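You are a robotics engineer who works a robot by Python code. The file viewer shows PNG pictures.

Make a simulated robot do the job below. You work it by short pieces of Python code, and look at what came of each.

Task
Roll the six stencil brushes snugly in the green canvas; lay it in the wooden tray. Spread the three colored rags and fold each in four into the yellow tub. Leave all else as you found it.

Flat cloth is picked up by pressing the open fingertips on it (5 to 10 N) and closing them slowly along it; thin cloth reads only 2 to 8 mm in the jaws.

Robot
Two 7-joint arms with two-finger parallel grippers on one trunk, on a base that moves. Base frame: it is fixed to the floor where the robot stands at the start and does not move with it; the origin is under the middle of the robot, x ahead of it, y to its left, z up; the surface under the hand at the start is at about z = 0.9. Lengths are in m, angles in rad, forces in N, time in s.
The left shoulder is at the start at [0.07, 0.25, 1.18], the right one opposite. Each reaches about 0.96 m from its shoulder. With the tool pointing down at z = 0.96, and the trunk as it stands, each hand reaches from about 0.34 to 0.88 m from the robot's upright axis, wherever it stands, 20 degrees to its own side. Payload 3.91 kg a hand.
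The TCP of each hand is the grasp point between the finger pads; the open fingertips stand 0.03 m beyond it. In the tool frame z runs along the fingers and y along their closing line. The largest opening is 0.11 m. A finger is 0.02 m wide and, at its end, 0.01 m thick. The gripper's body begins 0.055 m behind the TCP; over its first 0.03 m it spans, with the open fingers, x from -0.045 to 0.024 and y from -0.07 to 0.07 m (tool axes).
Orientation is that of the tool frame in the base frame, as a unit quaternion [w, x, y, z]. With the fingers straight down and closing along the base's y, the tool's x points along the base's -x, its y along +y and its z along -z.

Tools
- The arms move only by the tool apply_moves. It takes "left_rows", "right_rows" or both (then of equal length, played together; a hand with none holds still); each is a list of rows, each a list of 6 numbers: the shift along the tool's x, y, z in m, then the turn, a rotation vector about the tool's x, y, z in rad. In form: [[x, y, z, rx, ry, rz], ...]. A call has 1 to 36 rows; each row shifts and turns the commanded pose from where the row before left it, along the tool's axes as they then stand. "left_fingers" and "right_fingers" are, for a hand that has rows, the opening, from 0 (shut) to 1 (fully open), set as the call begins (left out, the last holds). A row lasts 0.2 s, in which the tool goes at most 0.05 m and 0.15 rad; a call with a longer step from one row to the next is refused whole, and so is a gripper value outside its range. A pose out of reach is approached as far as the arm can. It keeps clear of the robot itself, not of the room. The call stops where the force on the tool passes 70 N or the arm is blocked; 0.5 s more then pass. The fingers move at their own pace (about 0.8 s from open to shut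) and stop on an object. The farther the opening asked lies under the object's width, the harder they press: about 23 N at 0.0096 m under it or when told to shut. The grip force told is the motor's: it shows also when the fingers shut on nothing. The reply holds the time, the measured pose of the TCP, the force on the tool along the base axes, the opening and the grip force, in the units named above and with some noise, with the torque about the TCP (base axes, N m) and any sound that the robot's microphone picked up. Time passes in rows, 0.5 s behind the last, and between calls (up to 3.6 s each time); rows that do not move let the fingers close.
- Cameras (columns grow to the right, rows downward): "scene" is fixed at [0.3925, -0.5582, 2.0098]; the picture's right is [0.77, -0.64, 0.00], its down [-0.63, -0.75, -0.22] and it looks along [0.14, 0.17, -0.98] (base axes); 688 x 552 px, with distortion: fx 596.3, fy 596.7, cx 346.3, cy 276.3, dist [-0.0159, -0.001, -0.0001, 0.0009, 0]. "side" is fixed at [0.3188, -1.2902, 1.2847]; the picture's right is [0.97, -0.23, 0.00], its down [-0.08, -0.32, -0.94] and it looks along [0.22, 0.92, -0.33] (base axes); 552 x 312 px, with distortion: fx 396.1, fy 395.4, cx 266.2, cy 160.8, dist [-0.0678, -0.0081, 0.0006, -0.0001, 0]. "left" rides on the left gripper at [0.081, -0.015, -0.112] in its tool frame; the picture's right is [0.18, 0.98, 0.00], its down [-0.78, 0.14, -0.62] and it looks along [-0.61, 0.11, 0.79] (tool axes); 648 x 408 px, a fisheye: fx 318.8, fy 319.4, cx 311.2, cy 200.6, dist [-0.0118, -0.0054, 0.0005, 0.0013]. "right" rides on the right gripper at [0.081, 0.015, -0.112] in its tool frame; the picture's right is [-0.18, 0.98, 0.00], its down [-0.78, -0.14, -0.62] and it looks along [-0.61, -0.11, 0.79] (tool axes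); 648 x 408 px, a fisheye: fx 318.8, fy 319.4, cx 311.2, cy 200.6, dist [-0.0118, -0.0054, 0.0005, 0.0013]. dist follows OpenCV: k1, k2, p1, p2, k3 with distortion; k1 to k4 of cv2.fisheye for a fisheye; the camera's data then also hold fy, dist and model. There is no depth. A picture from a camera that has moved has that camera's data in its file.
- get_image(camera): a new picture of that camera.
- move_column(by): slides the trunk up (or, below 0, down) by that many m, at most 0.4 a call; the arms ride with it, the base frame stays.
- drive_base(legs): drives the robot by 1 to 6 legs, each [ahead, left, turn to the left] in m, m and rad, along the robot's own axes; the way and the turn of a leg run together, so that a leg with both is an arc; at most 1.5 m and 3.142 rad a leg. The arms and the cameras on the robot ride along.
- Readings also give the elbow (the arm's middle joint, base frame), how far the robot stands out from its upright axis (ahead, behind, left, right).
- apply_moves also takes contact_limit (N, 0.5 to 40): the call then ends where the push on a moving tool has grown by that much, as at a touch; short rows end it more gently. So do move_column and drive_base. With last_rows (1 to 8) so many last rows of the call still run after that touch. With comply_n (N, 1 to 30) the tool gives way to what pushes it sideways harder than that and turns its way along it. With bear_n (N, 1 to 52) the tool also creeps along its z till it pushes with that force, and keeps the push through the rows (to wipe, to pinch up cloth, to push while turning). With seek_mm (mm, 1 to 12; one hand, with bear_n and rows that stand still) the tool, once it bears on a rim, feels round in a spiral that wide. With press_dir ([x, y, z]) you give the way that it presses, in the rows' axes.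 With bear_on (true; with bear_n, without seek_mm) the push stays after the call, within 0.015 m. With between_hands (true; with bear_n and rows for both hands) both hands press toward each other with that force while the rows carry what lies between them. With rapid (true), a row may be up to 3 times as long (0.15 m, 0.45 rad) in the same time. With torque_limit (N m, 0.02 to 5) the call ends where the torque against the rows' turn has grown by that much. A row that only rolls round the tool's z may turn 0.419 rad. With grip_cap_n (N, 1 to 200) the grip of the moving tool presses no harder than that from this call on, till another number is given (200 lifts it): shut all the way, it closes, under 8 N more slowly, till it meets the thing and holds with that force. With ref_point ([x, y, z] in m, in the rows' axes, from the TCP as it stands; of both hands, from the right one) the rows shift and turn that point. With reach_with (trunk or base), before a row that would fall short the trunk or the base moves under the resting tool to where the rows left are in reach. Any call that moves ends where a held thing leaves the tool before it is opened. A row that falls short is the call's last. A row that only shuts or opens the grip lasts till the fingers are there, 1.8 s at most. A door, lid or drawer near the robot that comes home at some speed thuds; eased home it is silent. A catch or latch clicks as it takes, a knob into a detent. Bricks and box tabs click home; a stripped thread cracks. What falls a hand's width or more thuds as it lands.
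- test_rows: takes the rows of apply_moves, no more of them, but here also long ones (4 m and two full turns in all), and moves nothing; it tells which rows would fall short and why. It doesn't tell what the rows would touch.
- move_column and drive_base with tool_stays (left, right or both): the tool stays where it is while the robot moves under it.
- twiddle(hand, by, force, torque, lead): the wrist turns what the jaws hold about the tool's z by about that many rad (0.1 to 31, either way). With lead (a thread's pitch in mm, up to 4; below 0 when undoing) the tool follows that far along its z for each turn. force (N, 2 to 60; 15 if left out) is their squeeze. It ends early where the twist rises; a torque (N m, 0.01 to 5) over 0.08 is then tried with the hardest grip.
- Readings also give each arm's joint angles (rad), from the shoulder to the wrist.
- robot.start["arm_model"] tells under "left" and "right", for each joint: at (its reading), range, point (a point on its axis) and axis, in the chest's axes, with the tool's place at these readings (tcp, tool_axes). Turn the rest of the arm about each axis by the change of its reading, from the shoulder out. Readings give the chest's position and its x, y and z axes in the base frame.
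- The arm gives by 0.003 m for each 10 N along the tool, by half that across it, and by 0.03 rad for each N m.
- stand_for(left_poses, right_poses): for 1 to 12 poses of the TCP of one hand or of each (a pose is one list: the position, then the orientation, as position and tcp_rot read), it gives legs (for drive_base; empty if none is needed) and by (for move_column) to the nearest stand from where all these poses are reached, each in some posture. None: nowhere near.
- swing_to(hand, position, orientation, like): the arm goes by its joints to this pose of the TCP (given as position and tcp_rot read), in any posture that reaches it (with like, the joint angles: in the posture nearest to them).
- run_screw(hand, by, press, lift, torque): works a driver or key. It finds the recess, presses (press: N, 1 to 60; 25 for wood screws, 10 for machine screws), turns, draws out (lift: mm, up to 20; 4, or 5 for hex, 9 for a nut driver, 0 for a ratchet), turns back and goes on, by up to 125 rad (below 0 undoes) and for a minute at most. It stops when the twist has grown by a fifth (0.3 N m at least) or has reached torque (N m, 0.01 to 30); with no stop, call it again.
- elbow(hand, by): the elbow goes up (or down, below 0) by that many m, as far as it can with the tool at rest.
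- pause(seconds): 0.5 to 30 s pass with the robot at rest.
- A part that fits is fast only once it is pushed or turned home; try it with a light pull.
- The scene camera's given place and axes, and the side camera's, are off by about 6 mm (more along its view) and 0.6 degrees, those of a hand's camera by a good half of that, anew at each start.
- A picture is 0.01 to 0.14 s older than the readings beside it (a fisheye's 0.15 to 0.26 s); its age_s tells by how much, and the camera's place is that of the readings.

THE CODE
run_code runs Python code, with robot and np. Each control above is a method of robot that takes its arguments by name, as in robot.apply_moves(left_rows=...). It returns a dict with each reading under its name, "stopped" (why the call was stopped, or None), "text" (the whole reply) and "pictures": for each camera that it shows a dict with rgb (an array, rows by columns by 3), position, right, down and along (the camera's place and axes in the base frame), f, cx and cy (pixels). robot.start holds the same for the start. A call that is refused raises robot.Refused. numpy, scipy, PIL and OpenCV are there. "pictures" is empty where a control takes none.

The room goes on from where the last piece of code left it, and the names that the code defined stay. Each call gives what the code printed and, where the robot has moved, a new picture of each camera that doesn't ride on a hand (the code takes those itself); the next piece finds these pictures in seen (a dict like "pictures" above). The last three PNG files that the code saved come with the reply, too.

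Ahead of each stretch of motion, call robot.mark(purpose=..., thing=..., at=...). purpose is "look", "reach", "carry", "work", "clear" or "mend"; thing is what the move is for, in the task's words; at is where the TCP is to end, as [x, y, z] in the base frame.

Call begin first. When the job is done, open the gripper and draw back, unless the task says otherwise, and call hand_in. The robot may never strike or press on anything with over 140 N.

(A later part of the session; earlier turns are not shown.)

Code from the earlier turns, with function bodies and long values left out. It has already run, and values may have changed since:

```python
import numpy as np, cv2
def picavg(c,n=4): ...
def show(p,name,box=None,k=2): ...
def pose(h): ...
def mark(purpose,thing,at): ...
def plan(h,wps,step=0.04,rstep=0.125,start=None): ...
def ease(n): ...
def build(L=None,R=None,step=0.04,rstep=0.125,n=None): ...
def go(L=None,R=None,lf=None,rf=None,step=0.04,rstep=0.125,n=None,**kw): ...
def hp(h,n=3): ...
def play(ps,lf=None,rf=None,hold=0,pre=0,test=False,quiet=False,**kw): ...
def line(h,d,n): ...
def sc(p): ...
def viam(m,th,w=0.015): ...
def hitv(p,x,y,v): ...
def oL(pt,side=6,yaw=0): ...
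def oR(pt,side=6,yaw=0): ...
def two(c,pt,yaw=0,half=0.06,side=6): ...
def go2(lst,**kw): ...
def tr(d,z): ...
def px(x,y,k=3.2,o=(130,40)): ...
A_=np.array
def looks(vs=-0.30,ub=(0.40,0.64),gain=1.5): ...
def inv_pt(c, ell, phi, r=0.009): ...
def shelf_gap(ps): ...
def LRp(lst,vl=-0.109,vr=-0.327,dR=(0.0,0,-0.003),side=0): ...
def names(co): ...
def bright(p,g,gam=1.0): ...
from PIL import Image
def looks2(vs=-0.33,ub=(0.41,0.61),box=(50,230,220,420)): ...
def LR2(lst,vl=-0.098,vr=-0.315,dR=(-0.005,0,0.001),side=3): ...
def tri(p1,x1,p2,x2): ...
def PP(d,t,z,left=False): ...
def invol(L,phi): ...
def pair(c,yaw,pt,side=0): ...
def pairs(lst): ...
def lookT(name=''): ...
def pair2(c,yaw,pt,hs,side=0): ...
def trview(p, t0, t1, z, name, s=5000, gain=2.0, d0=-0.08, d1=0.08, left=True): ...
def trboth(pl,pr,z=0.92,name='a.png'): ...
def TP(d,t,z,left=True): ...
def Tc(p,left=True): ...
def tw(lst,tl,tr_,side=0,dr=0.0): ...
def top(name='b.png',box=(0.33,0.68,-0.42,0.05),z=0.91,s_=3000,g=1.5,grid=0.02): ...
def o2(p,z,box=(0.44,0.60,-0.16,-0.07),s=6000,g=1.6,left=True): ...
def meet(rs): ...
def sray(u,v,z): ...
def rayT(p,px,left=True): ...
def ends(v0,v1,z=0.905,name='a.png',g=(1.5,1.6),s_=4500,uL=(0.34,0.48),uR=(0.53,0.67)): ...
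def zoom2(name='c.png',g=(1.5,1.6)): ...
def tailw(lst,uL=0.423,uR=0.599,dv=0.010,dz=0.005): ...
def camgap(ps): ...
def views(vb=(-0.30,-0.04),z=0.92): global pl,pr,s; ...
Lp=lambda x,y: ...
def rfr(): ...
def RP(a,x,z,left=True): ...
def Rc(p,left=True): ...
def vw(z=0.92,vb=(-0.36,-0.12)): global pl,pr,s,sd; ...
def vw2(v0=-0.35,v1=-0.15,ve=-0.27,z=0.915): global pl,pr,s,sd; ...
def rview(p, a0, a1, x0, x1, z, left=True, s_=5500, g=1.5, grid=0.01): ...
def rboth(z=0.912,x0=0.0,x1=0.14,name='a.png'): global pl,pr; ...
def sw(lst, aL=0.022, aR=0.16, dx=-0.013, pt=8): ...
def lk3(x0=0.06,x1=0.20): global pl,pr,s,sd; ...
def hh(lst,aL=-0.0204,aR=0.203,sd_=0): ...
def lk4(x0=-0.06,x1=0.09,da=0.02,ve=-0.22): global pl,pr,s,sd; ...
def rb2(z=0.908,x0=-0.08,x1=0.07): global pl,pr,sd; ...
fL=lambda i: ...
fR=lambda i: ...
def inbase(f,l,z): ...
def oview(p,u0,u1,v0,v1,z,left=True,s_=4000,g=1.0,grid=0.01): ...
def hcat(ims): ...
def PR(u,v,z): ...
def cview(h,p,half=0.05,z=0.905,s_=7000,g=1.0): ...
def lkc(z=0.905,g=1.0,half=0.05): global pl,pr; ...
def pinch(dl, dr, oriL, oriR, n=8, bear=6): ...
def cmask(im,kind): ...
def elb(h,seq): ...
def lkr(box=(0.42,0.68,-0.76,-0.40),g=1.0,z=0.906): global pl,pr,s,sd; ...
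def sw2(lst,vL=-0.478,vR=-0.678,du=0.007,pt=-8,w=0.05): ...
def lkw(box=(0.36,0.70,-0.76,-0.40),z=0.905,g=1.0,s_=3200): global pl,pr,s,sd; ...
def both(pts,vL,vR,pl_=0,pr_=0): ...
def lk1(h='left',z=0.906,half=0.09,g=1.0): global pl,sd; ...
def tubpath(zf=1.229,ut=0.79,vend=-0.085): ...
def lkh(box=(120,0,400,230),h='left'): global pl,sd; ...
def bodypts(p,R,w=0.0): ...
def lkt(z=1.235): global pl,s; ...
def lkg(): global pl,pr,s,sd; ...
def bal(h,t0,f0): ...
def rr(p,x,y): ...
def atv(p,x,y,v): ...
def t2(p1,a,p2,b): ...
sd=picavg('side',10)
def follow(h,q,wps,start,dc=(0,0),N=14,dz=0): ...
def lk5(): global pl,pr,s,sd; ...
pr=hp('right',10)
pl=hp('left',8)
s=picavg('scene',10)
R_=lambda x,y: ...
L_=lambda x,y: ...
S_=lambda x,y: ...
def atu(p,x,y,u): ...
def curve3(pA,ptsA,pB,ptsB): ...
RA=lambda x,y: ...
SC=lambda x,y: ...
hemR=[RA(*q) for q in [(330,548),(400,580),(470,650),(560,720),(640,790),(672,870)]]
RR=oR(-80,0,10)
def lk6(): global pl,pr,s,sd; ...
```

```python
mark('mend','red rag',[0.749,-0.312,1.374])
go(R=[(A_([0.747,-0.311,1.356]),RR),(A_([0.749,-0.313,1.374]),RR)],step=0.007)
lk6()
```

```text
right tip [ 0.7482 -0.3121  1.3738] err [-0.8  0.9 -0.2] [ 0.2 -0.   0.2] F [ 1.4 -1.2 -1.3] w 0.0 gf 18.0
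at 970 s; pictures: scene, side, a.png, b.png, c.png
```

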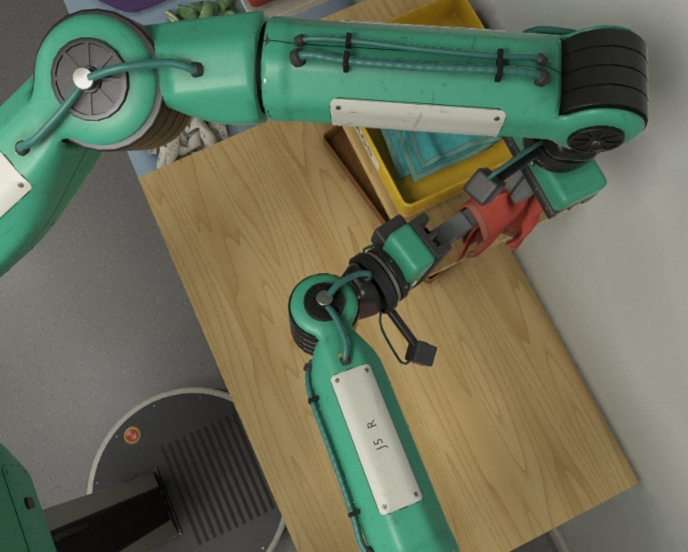

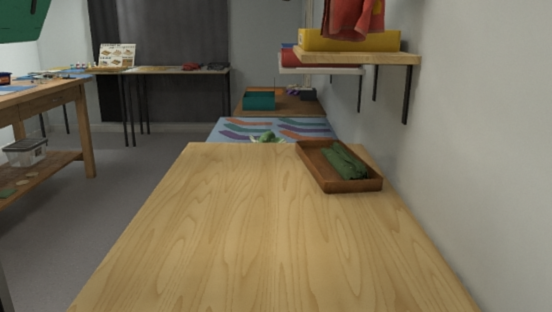

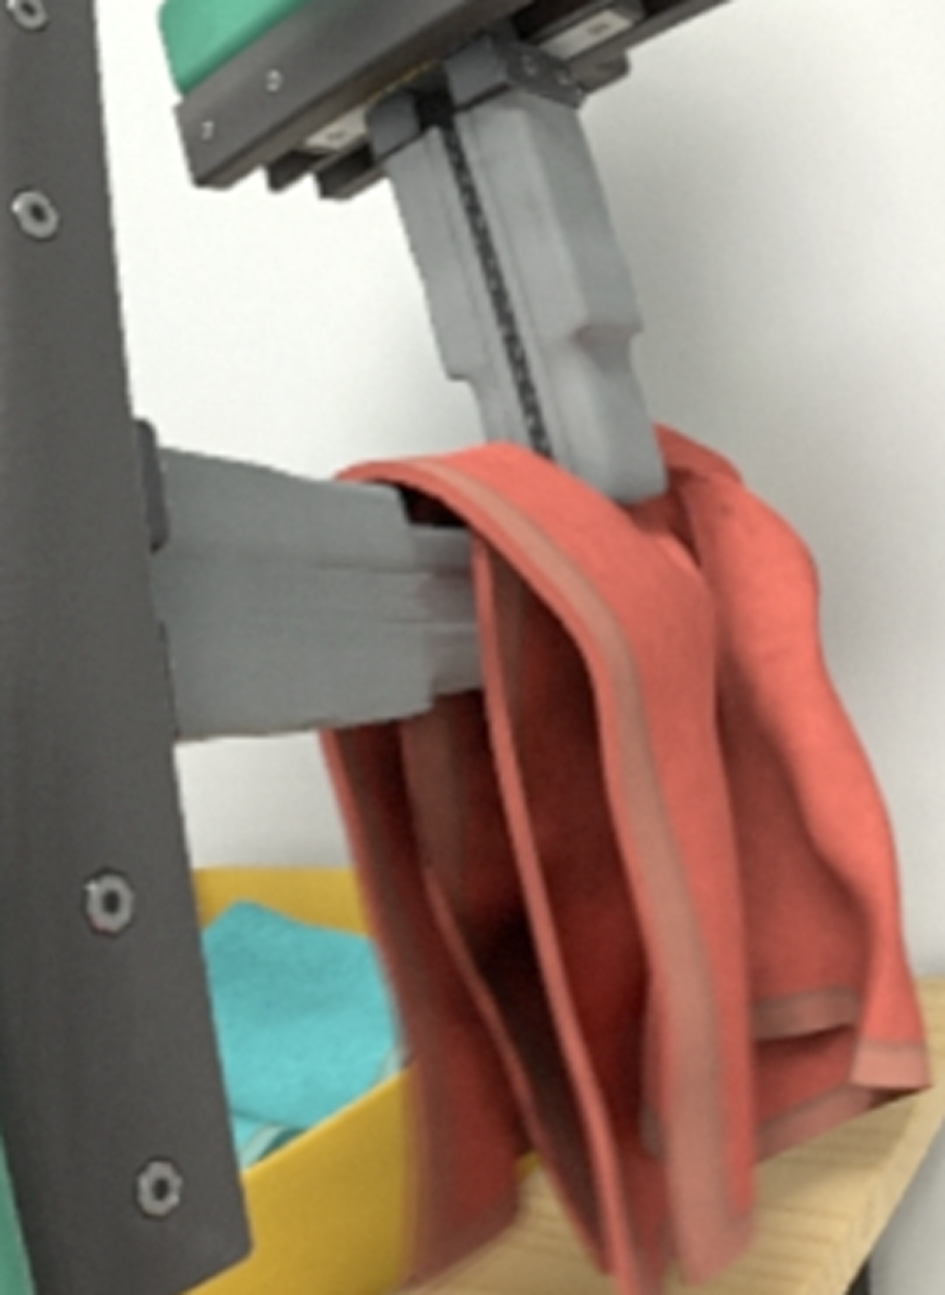

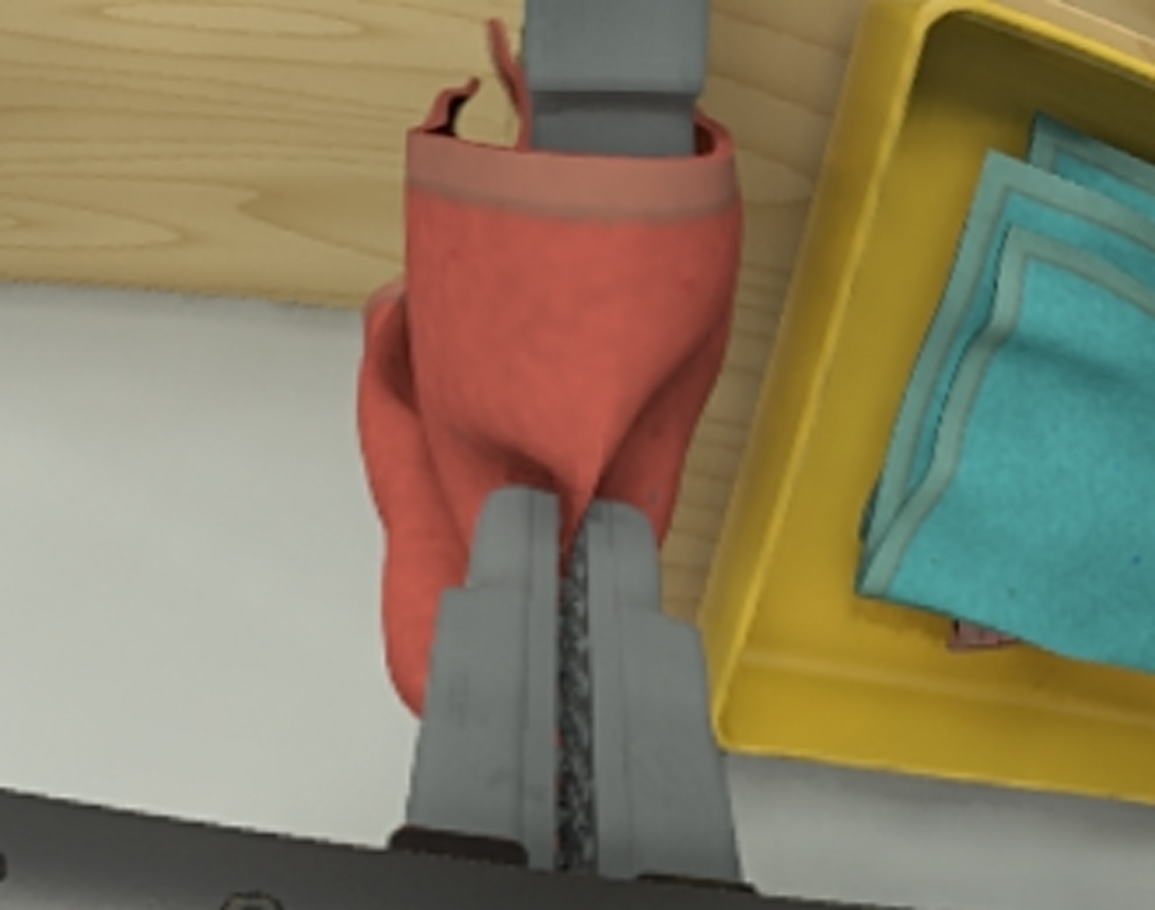

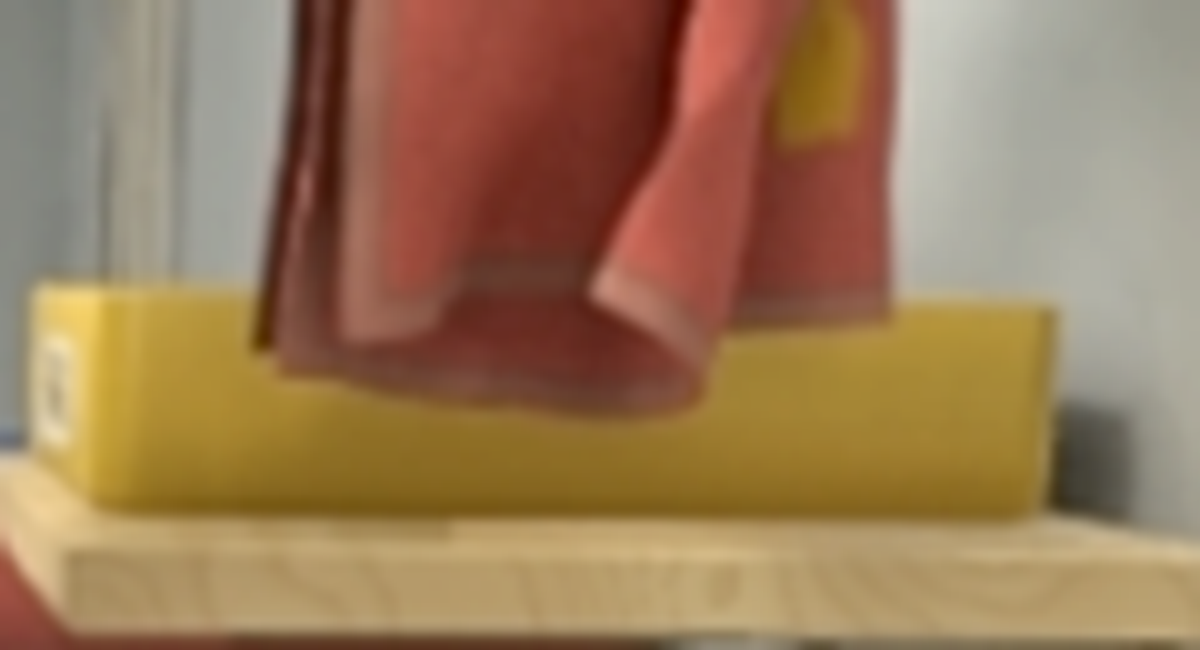

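```python
mark('carry','red rag',[0.798,-0.14,1.316])
wl=[((0.793,-0.285,1.380),1),((0.795,-0.25,1.367),3),((0.797,-0.19,1.338),13),((0.798,-0.14,1.316),23)]
fL_,sL=plan('left',[(A_(p),oL(pt,0,90)) for p,pt in wl],step=0.013)
n=int(np.ceil(sL+1)); xs=ease(n); PL=[fL_(x) for x in xs]
pl0=pose('left')[0]; off0=pose('right')[0]-pl0
PRr=[]
for x,(p,R) in zip(xs,PL):
    a=min(1,x/0.15)
    off=off0+a*(A_([-0.035,0.001,-0.018])-off0)+x*A_([0,-0.009,0.004])
    PRr.append((p+off,oR(-80,0,10+6*x)))
ps={'left':PL,'right':PRr}; print(n,off0,PRr[-1][0], bodypts(*PRr[-1]).round(3))
r=play(ps,test=True)
```

```text
16 [-0.04299318  0.00180719 -0.0156781 ] [ 0.763 -0.148  1.302] [[ 0.682 -0.124  1.386]
 [ 0.658 -0.131  1.248]
 [ 0.701 -0.191  1.386]
 [ 0.677 -0.197  1.248]]
every row is in reach
at 970 s; pictures: scene, side
```

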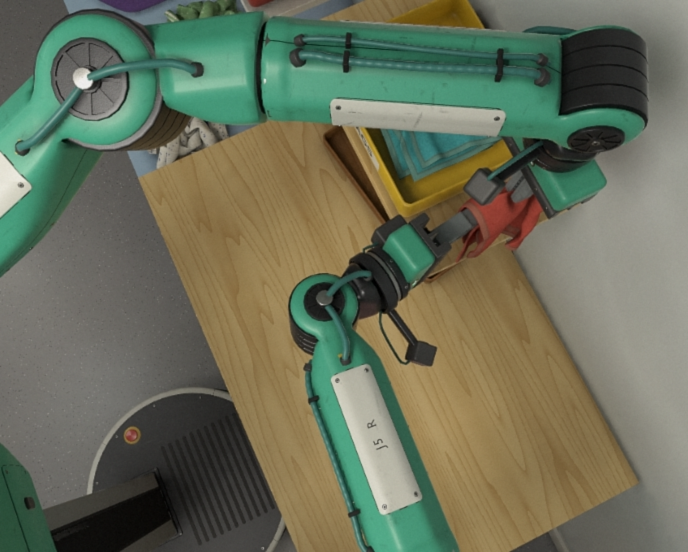

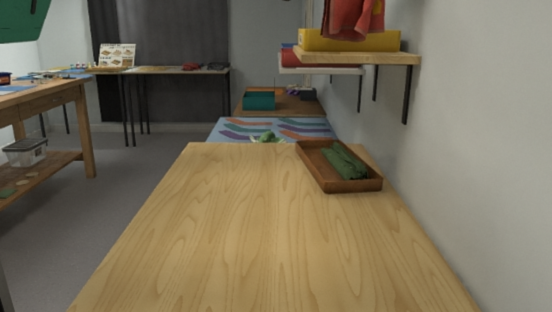

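```python
mark('carry','red rag',[0.79,-0.14,1.316])
wl=[((0.790,-0.285,1.380),1),((0.790,-0.25,1.367),3),((0.790,-0.19,1.338),13),((0.790,-0.14,1.316),23)]
fL_,sL=plan('left',[(A_(p),oL(pt,0,90)) for p,pt in wl],step=0.012)
n=int(np.ceil(sL+1)); xs=ease(n); PL=[fL_(x) for x in xs]
PRr=[]
for x,(p,R) in zip(xs,PL):
    a=min(1,x/0.15)
    off=off0+a*(A_([-0.035,0.001,-0.018])-off0)+x*A_([0,-0.009,0.004])
    PRr.append((p+off,oR(-80,0,10+5*x)))
ps={'left':PL,'right':PRr}
r=play(ps,test=True)
if 'every row' in r['text']: play(ps)
lk6(); show(bright(s,1.2,0.9),'c.png',(330,20,570,240),5)
```

```text
every row is in reach
left tip [ 0.7884 -0.1394  1.316 ] err [-1.6  0.6  0. ] [0.2 0.4 0. ] F [-0.2 -0.6 -0.1] w 0.0022 gf 22.7
right tip [ 0.7554 -0.1486  1.3024] err [ 0.4 -0.6  0.4] [-0.3  0.4 -0.1] F [ 1.4 -0.8 -1. ] w 0.0 gf 18.0
at 975 s; pictures: scene, side, a.png, b.png, c.png
```

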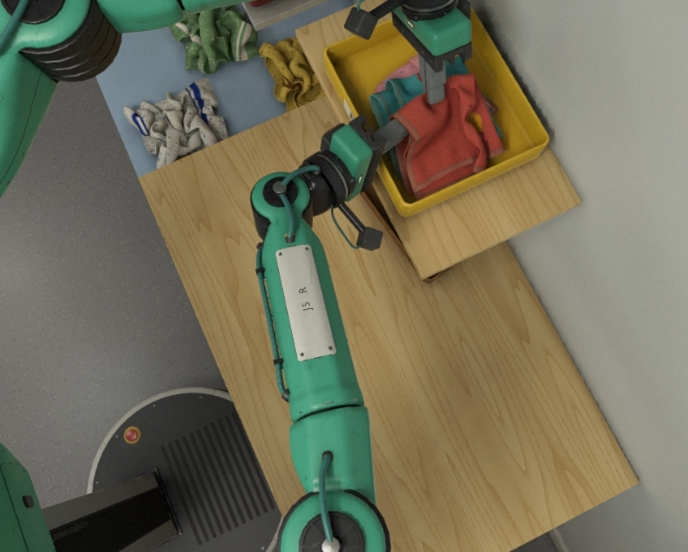

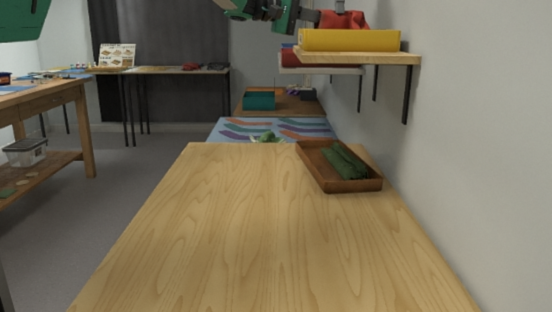

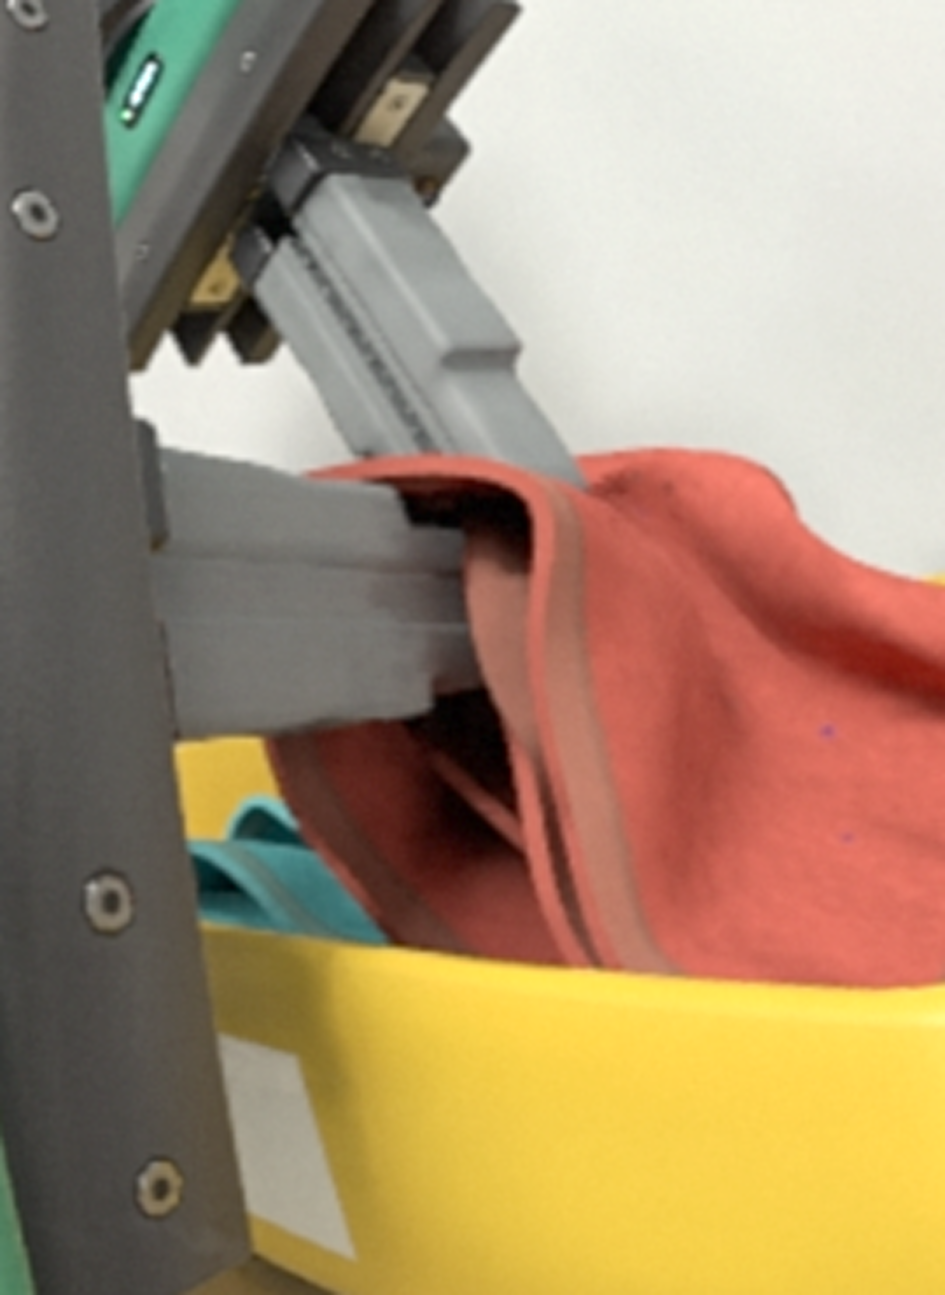

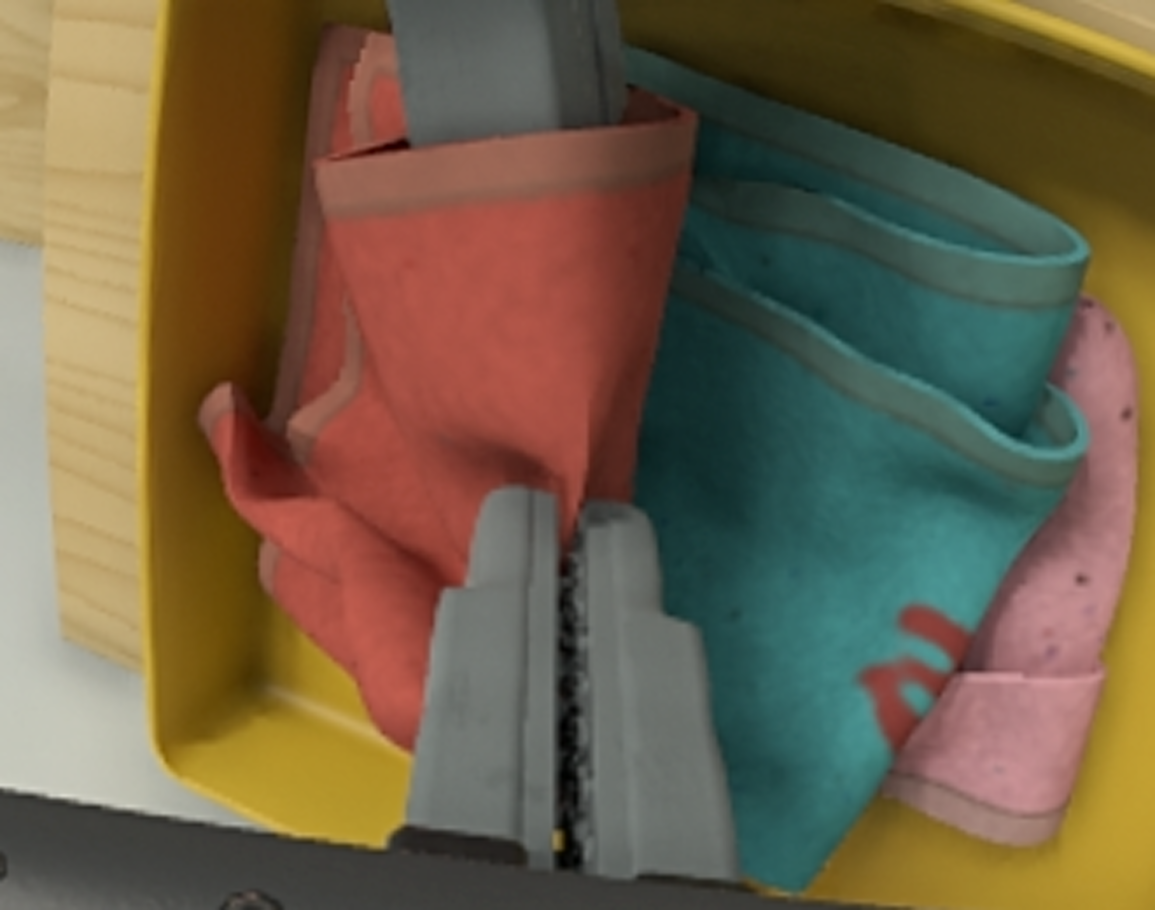

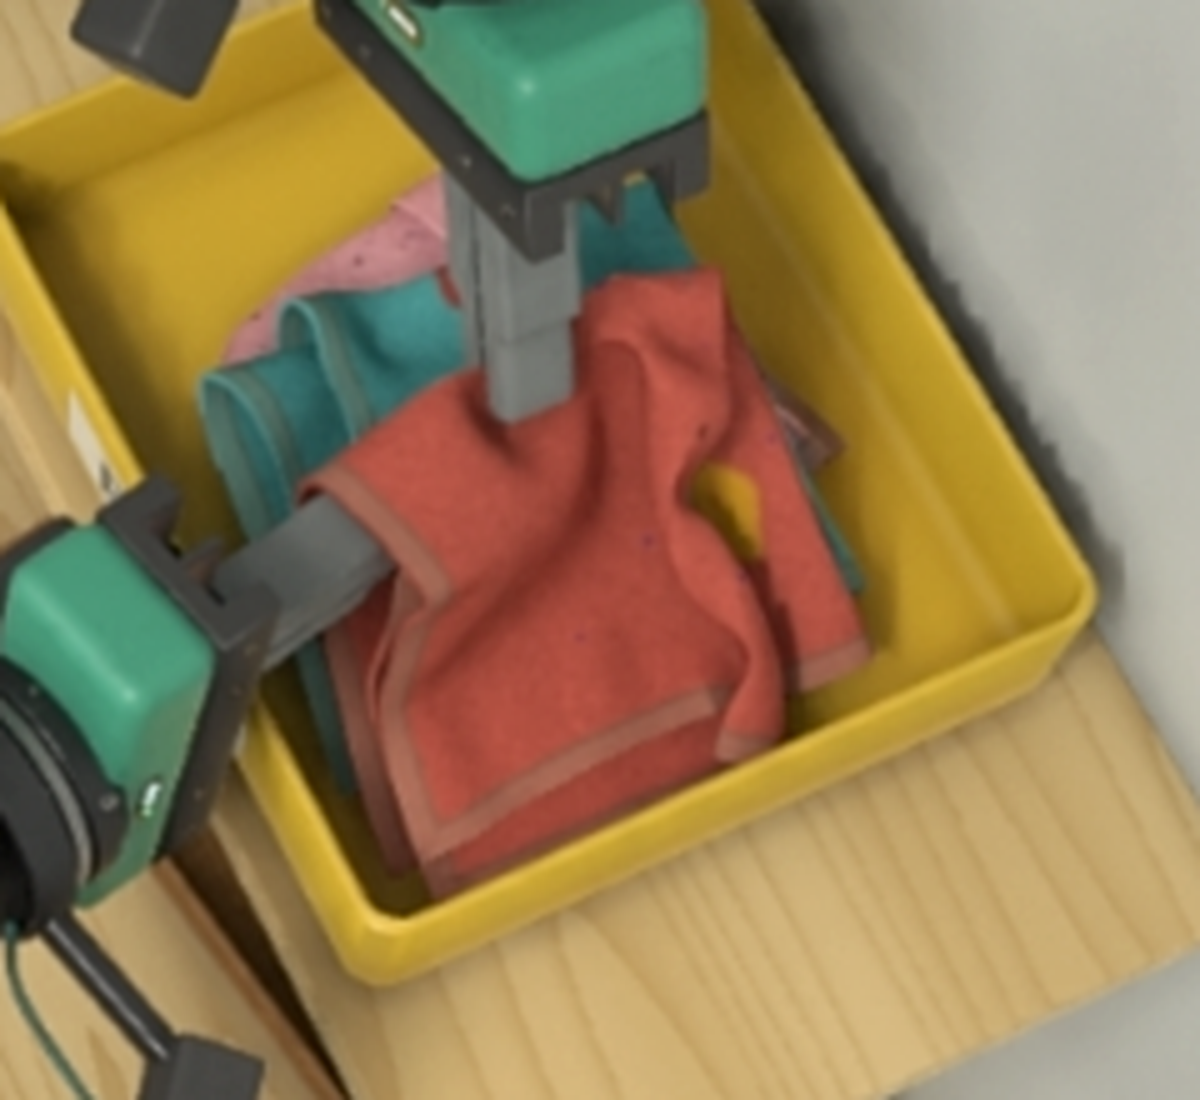

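```python
mark('clear','red rag',[0.62,-0.30,1.36])
p,R=pose('right')
go(R=[(p-R[:,2]*0.025+A_([0,0,-0.002]),R),(p-R[:,2]*0.06,R),(A_([0.62,-0.30,1.36]),oR(-70,0,10))],step=0.025,rf=0.0)
mark('carry','red rag',[0.79,-0.098,1.274])
go(L=[(A_([0.790,-0.115,1.298]),oL(28,0,90)),(A_([0.790,-0.098,1.274]),oL(33,0,90))],step=0.01)
def lk7(z=1.26):
    global pl,s,sd
    lkt(z); show(bright(s,1.2,0.9),'c.png',(330,20,570,240),5)
lk7()
```

```text
right tip [ 0.6195 -0.3     1.3588] err [-0.5  0.  -1.2] [ 0.2 -0.3  0.1] F [ 1.  -0.6 -1. ] w 0.0 gf 18.0
left tip [ 0.7905 -0.0988  1.2742] err [ 0.5 -0.8  0.2] [-0.   0.1  0.2] F [-0.2 -0.5  0.4] w 0.0022 gf 23.1
at 979 s; pictures: scene, side, b.png, a.png, c.png
```

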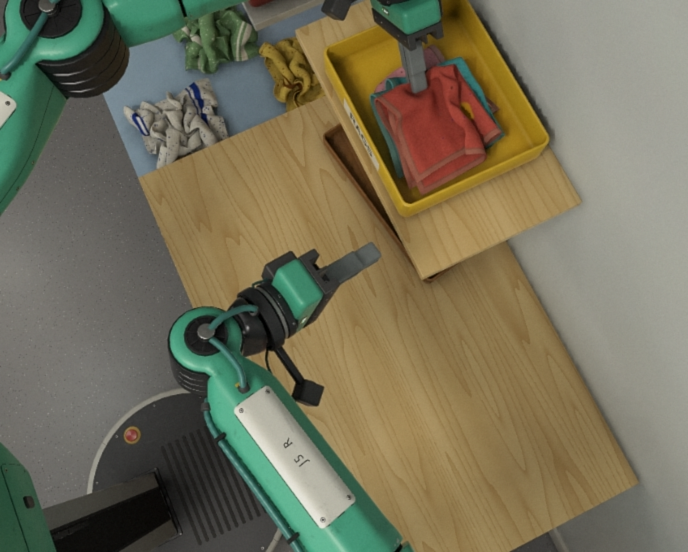

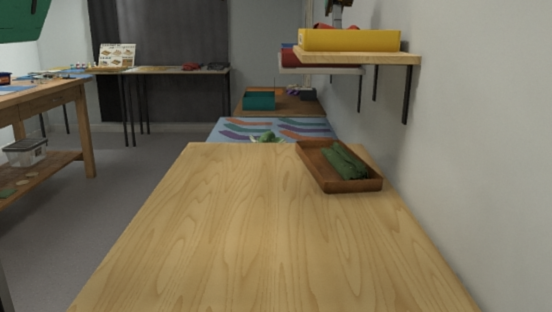

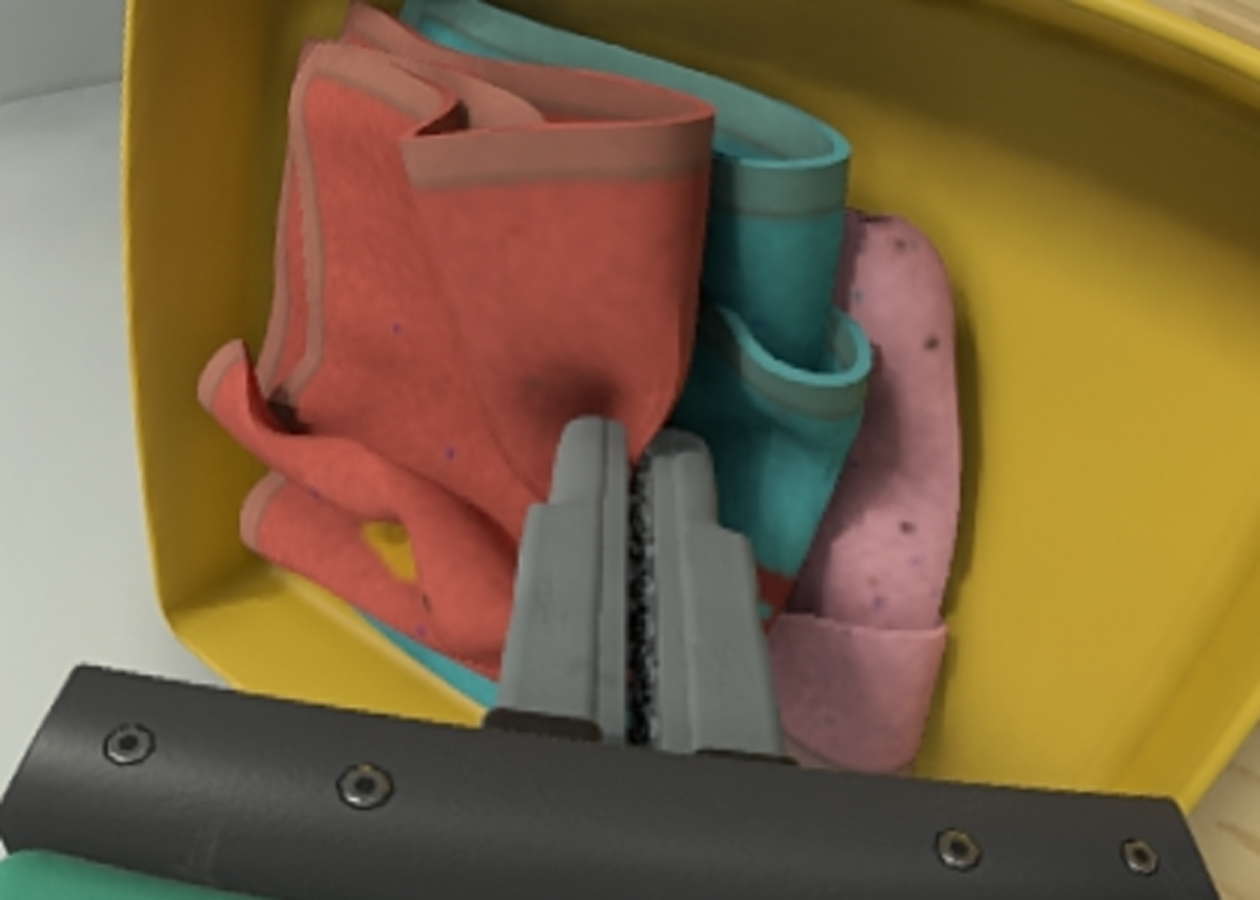

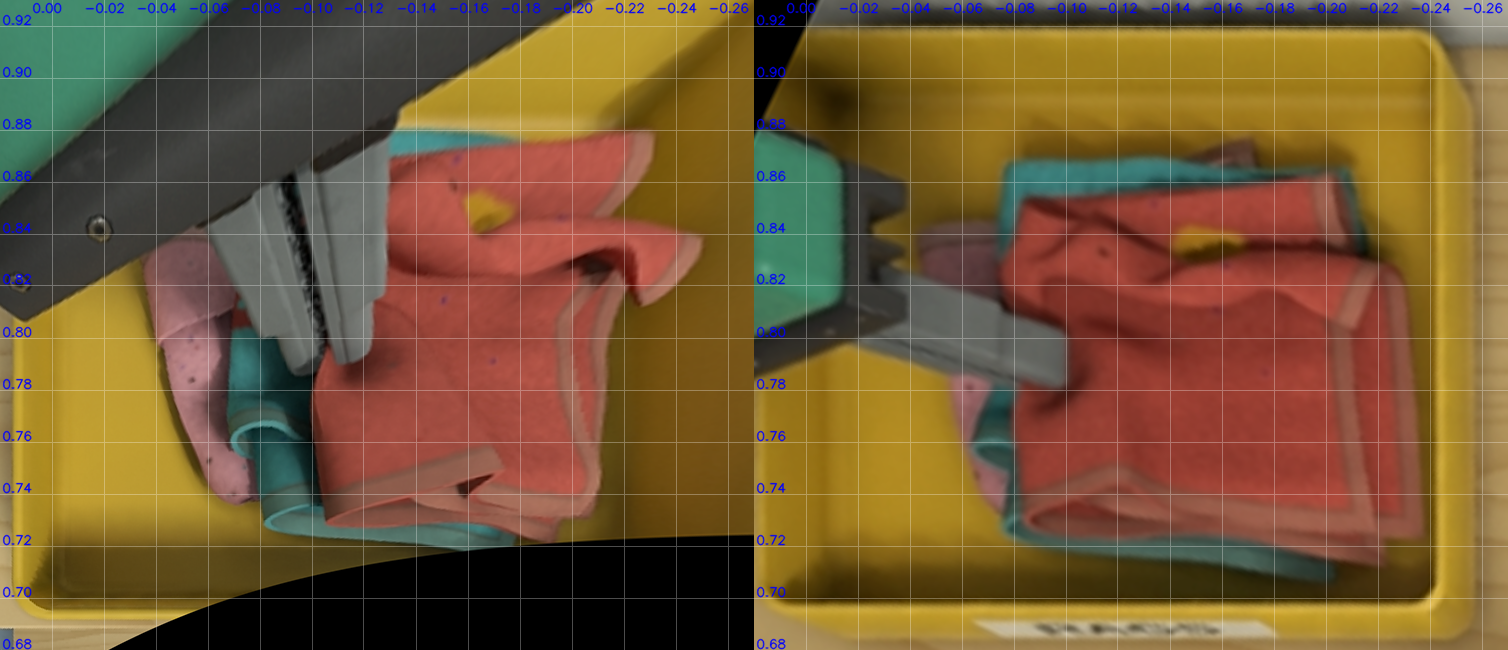

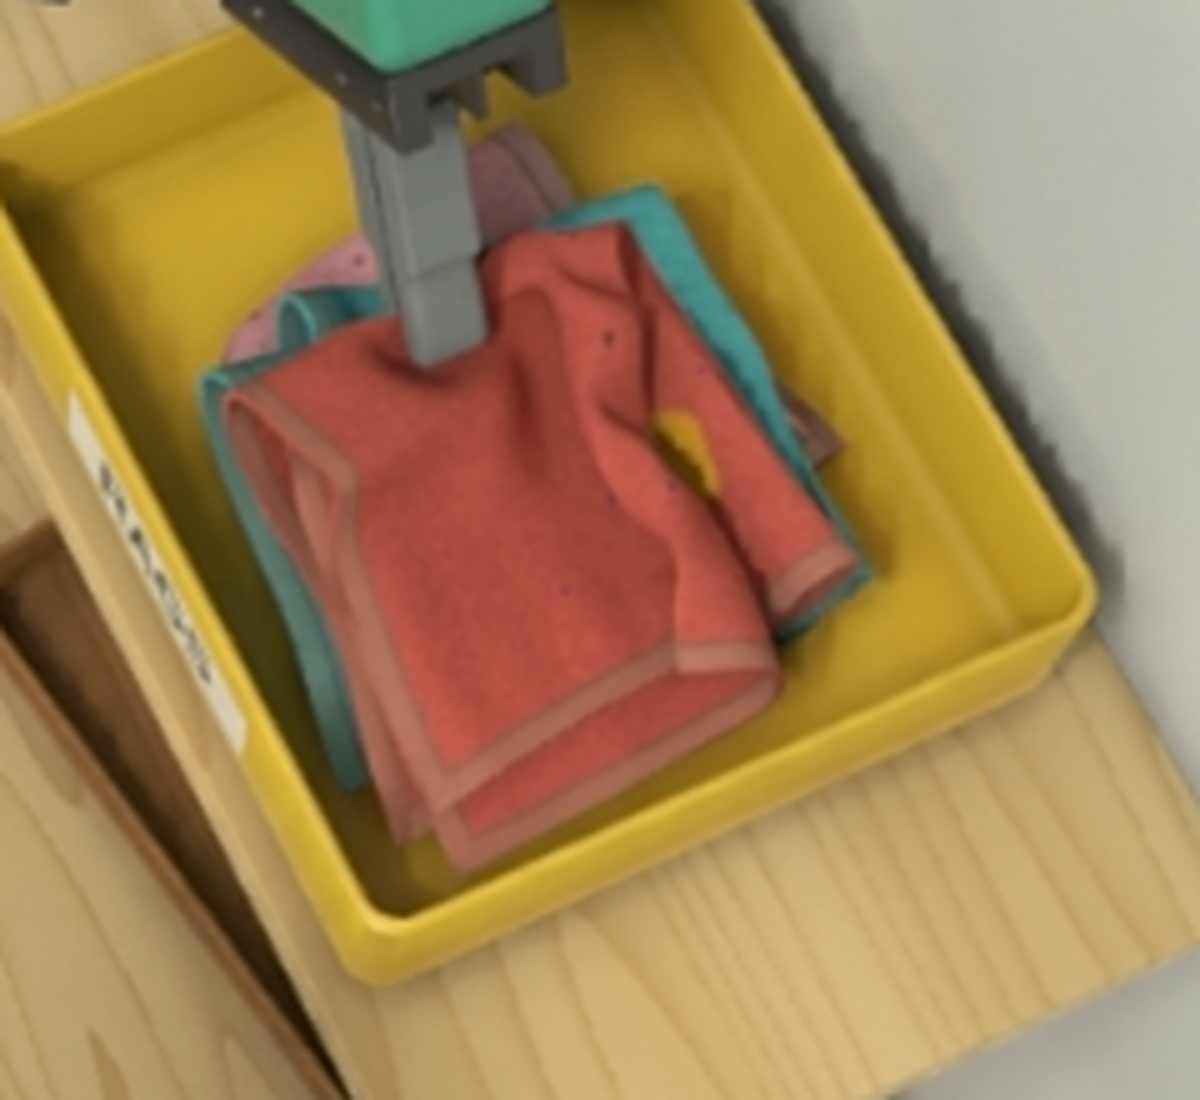

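```python
mark('carry','red rag',[0.79,-0.091,1.269])
go(L=[(A_([0.790,-0.091,1.269]),oL(34,0,90))],step=0.006)
mark('clear','red rag',[0.785,-0.15,1.335])
p,R=pose('left')
go(L=[(p-R[:,2]*0.025+A_([0,0.003,0]),R),(p-R[:,2]*0.05+A_([0,0,0.005]),oL(30,0,90)),(A_([0.787,-0.10,1.338]),oL(20,0,90)),(A_([0.785,-0.15,1.335]),oL(12,0,90))],step=0.02,lf=0.026,pre=2)
lk7(); sd=picavg('side',8); show(bright(sd,1.3,0.8),'b.png',(295,0,415,65),10)
```

```text
left tip [ 0.7894 -0.0913  1.2686] err [-0.6 -0.3 -0.4] [-0.1  0.1 -0.1] F [-0.3 -0.3  0.3] w 0.0022 gf 23.6
left tip [ 0.7846 -0.15    1.3354] err [-0.4 -0.   0.4] [-0.  -0.1 -0. ] F [-0.2 -0.1  0.5] w 0.0262 gf 0.2
at 983 s; pictures: scene, side, a.png, c.png, b.png
```

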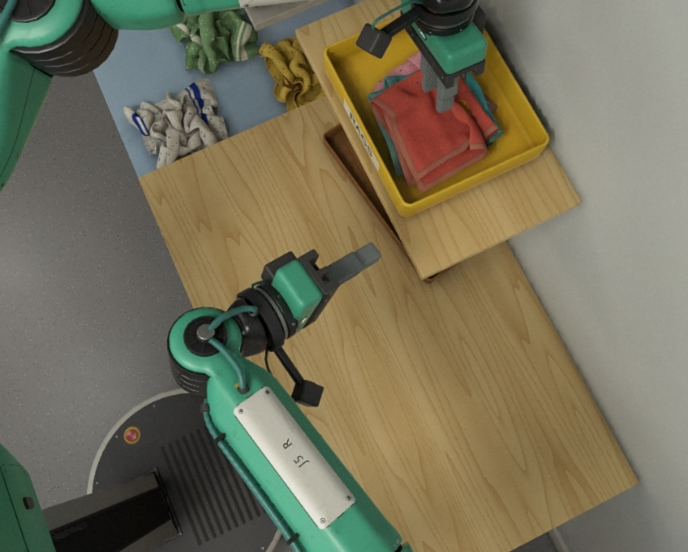

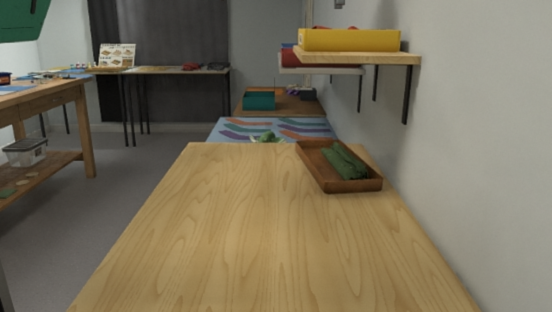

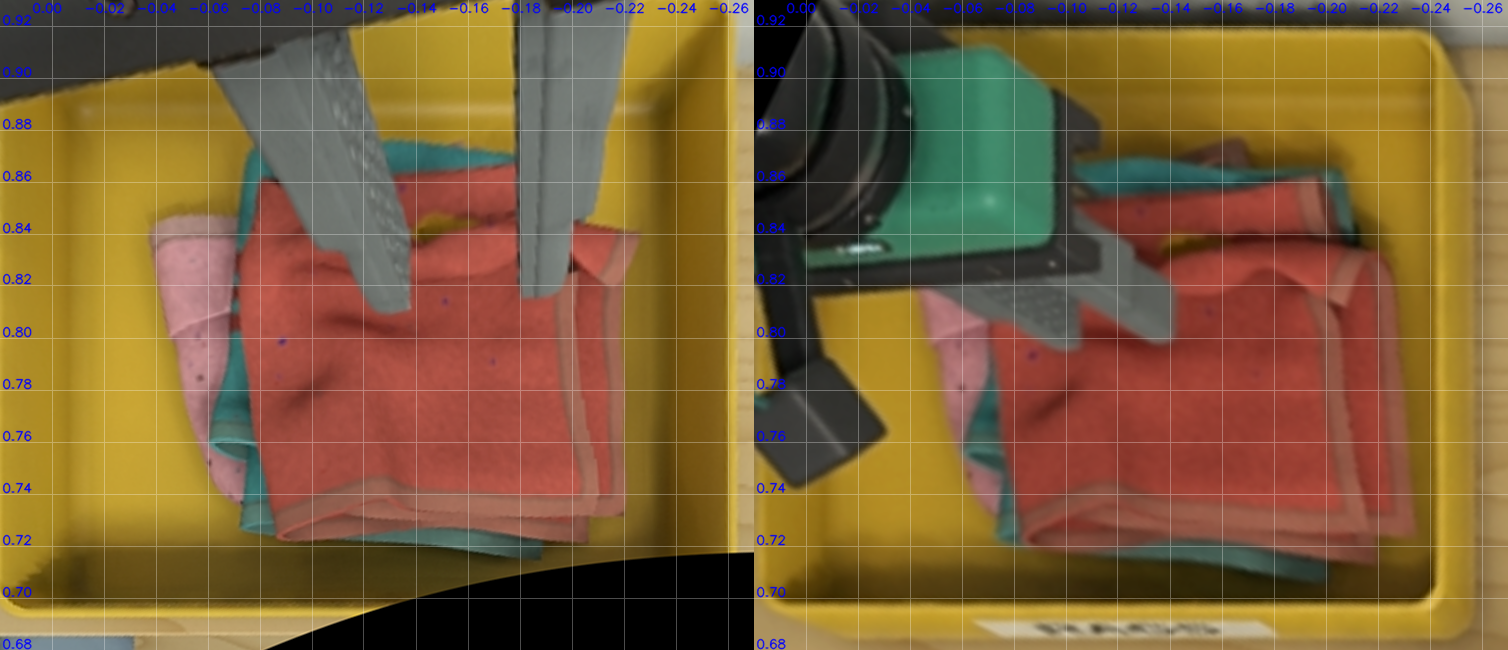

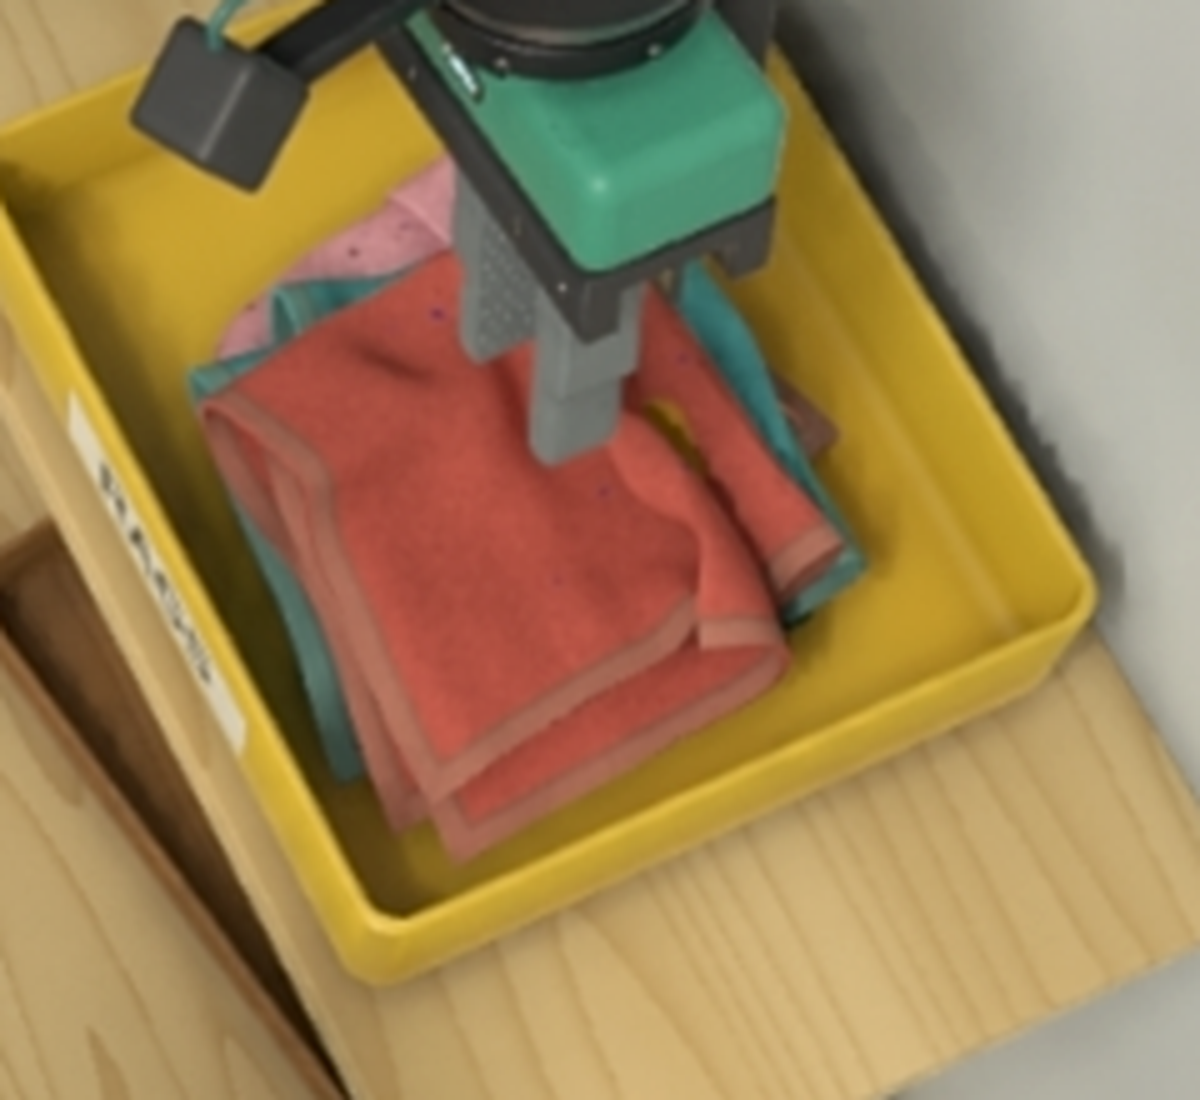

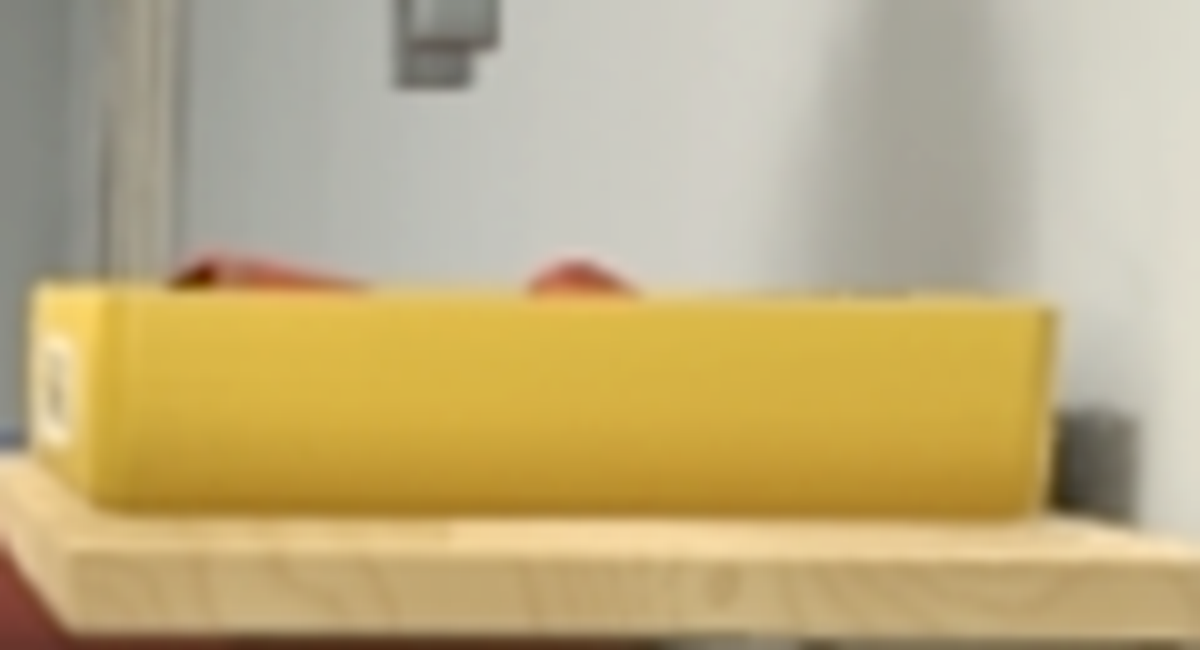

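```python
mark('work','red rag',[0.852,-0.182,1.259])
O=oL(0,14,90)
rows,ps=build(L=[(A_([0.785,-0.18,1.285]),oL(3,10,90)),(A_([0.795,-0.185,1.260]),O),(A_([0.815,-0.184,1.2575]),O),(A_([0.838,-0.183,1.2585]),O),(A_([0.852,-0.182,1.260]),O)],step=0.012)
r=play(ps,test=True)
if 'every row' in r['text']: play(ps,lf=0.022)
lk7()
```

```text
every row is in reach
left tip [ 0.8517 -0.1824  1.2593] err [-0.3 -0.4 -0.7] [0.1 0.3 0.2] F [-0.6 -0.6  0.7] w 0.0222 gf 0.0
at 986 s; pictures: scene, side, b.png, a.png, c.png
```

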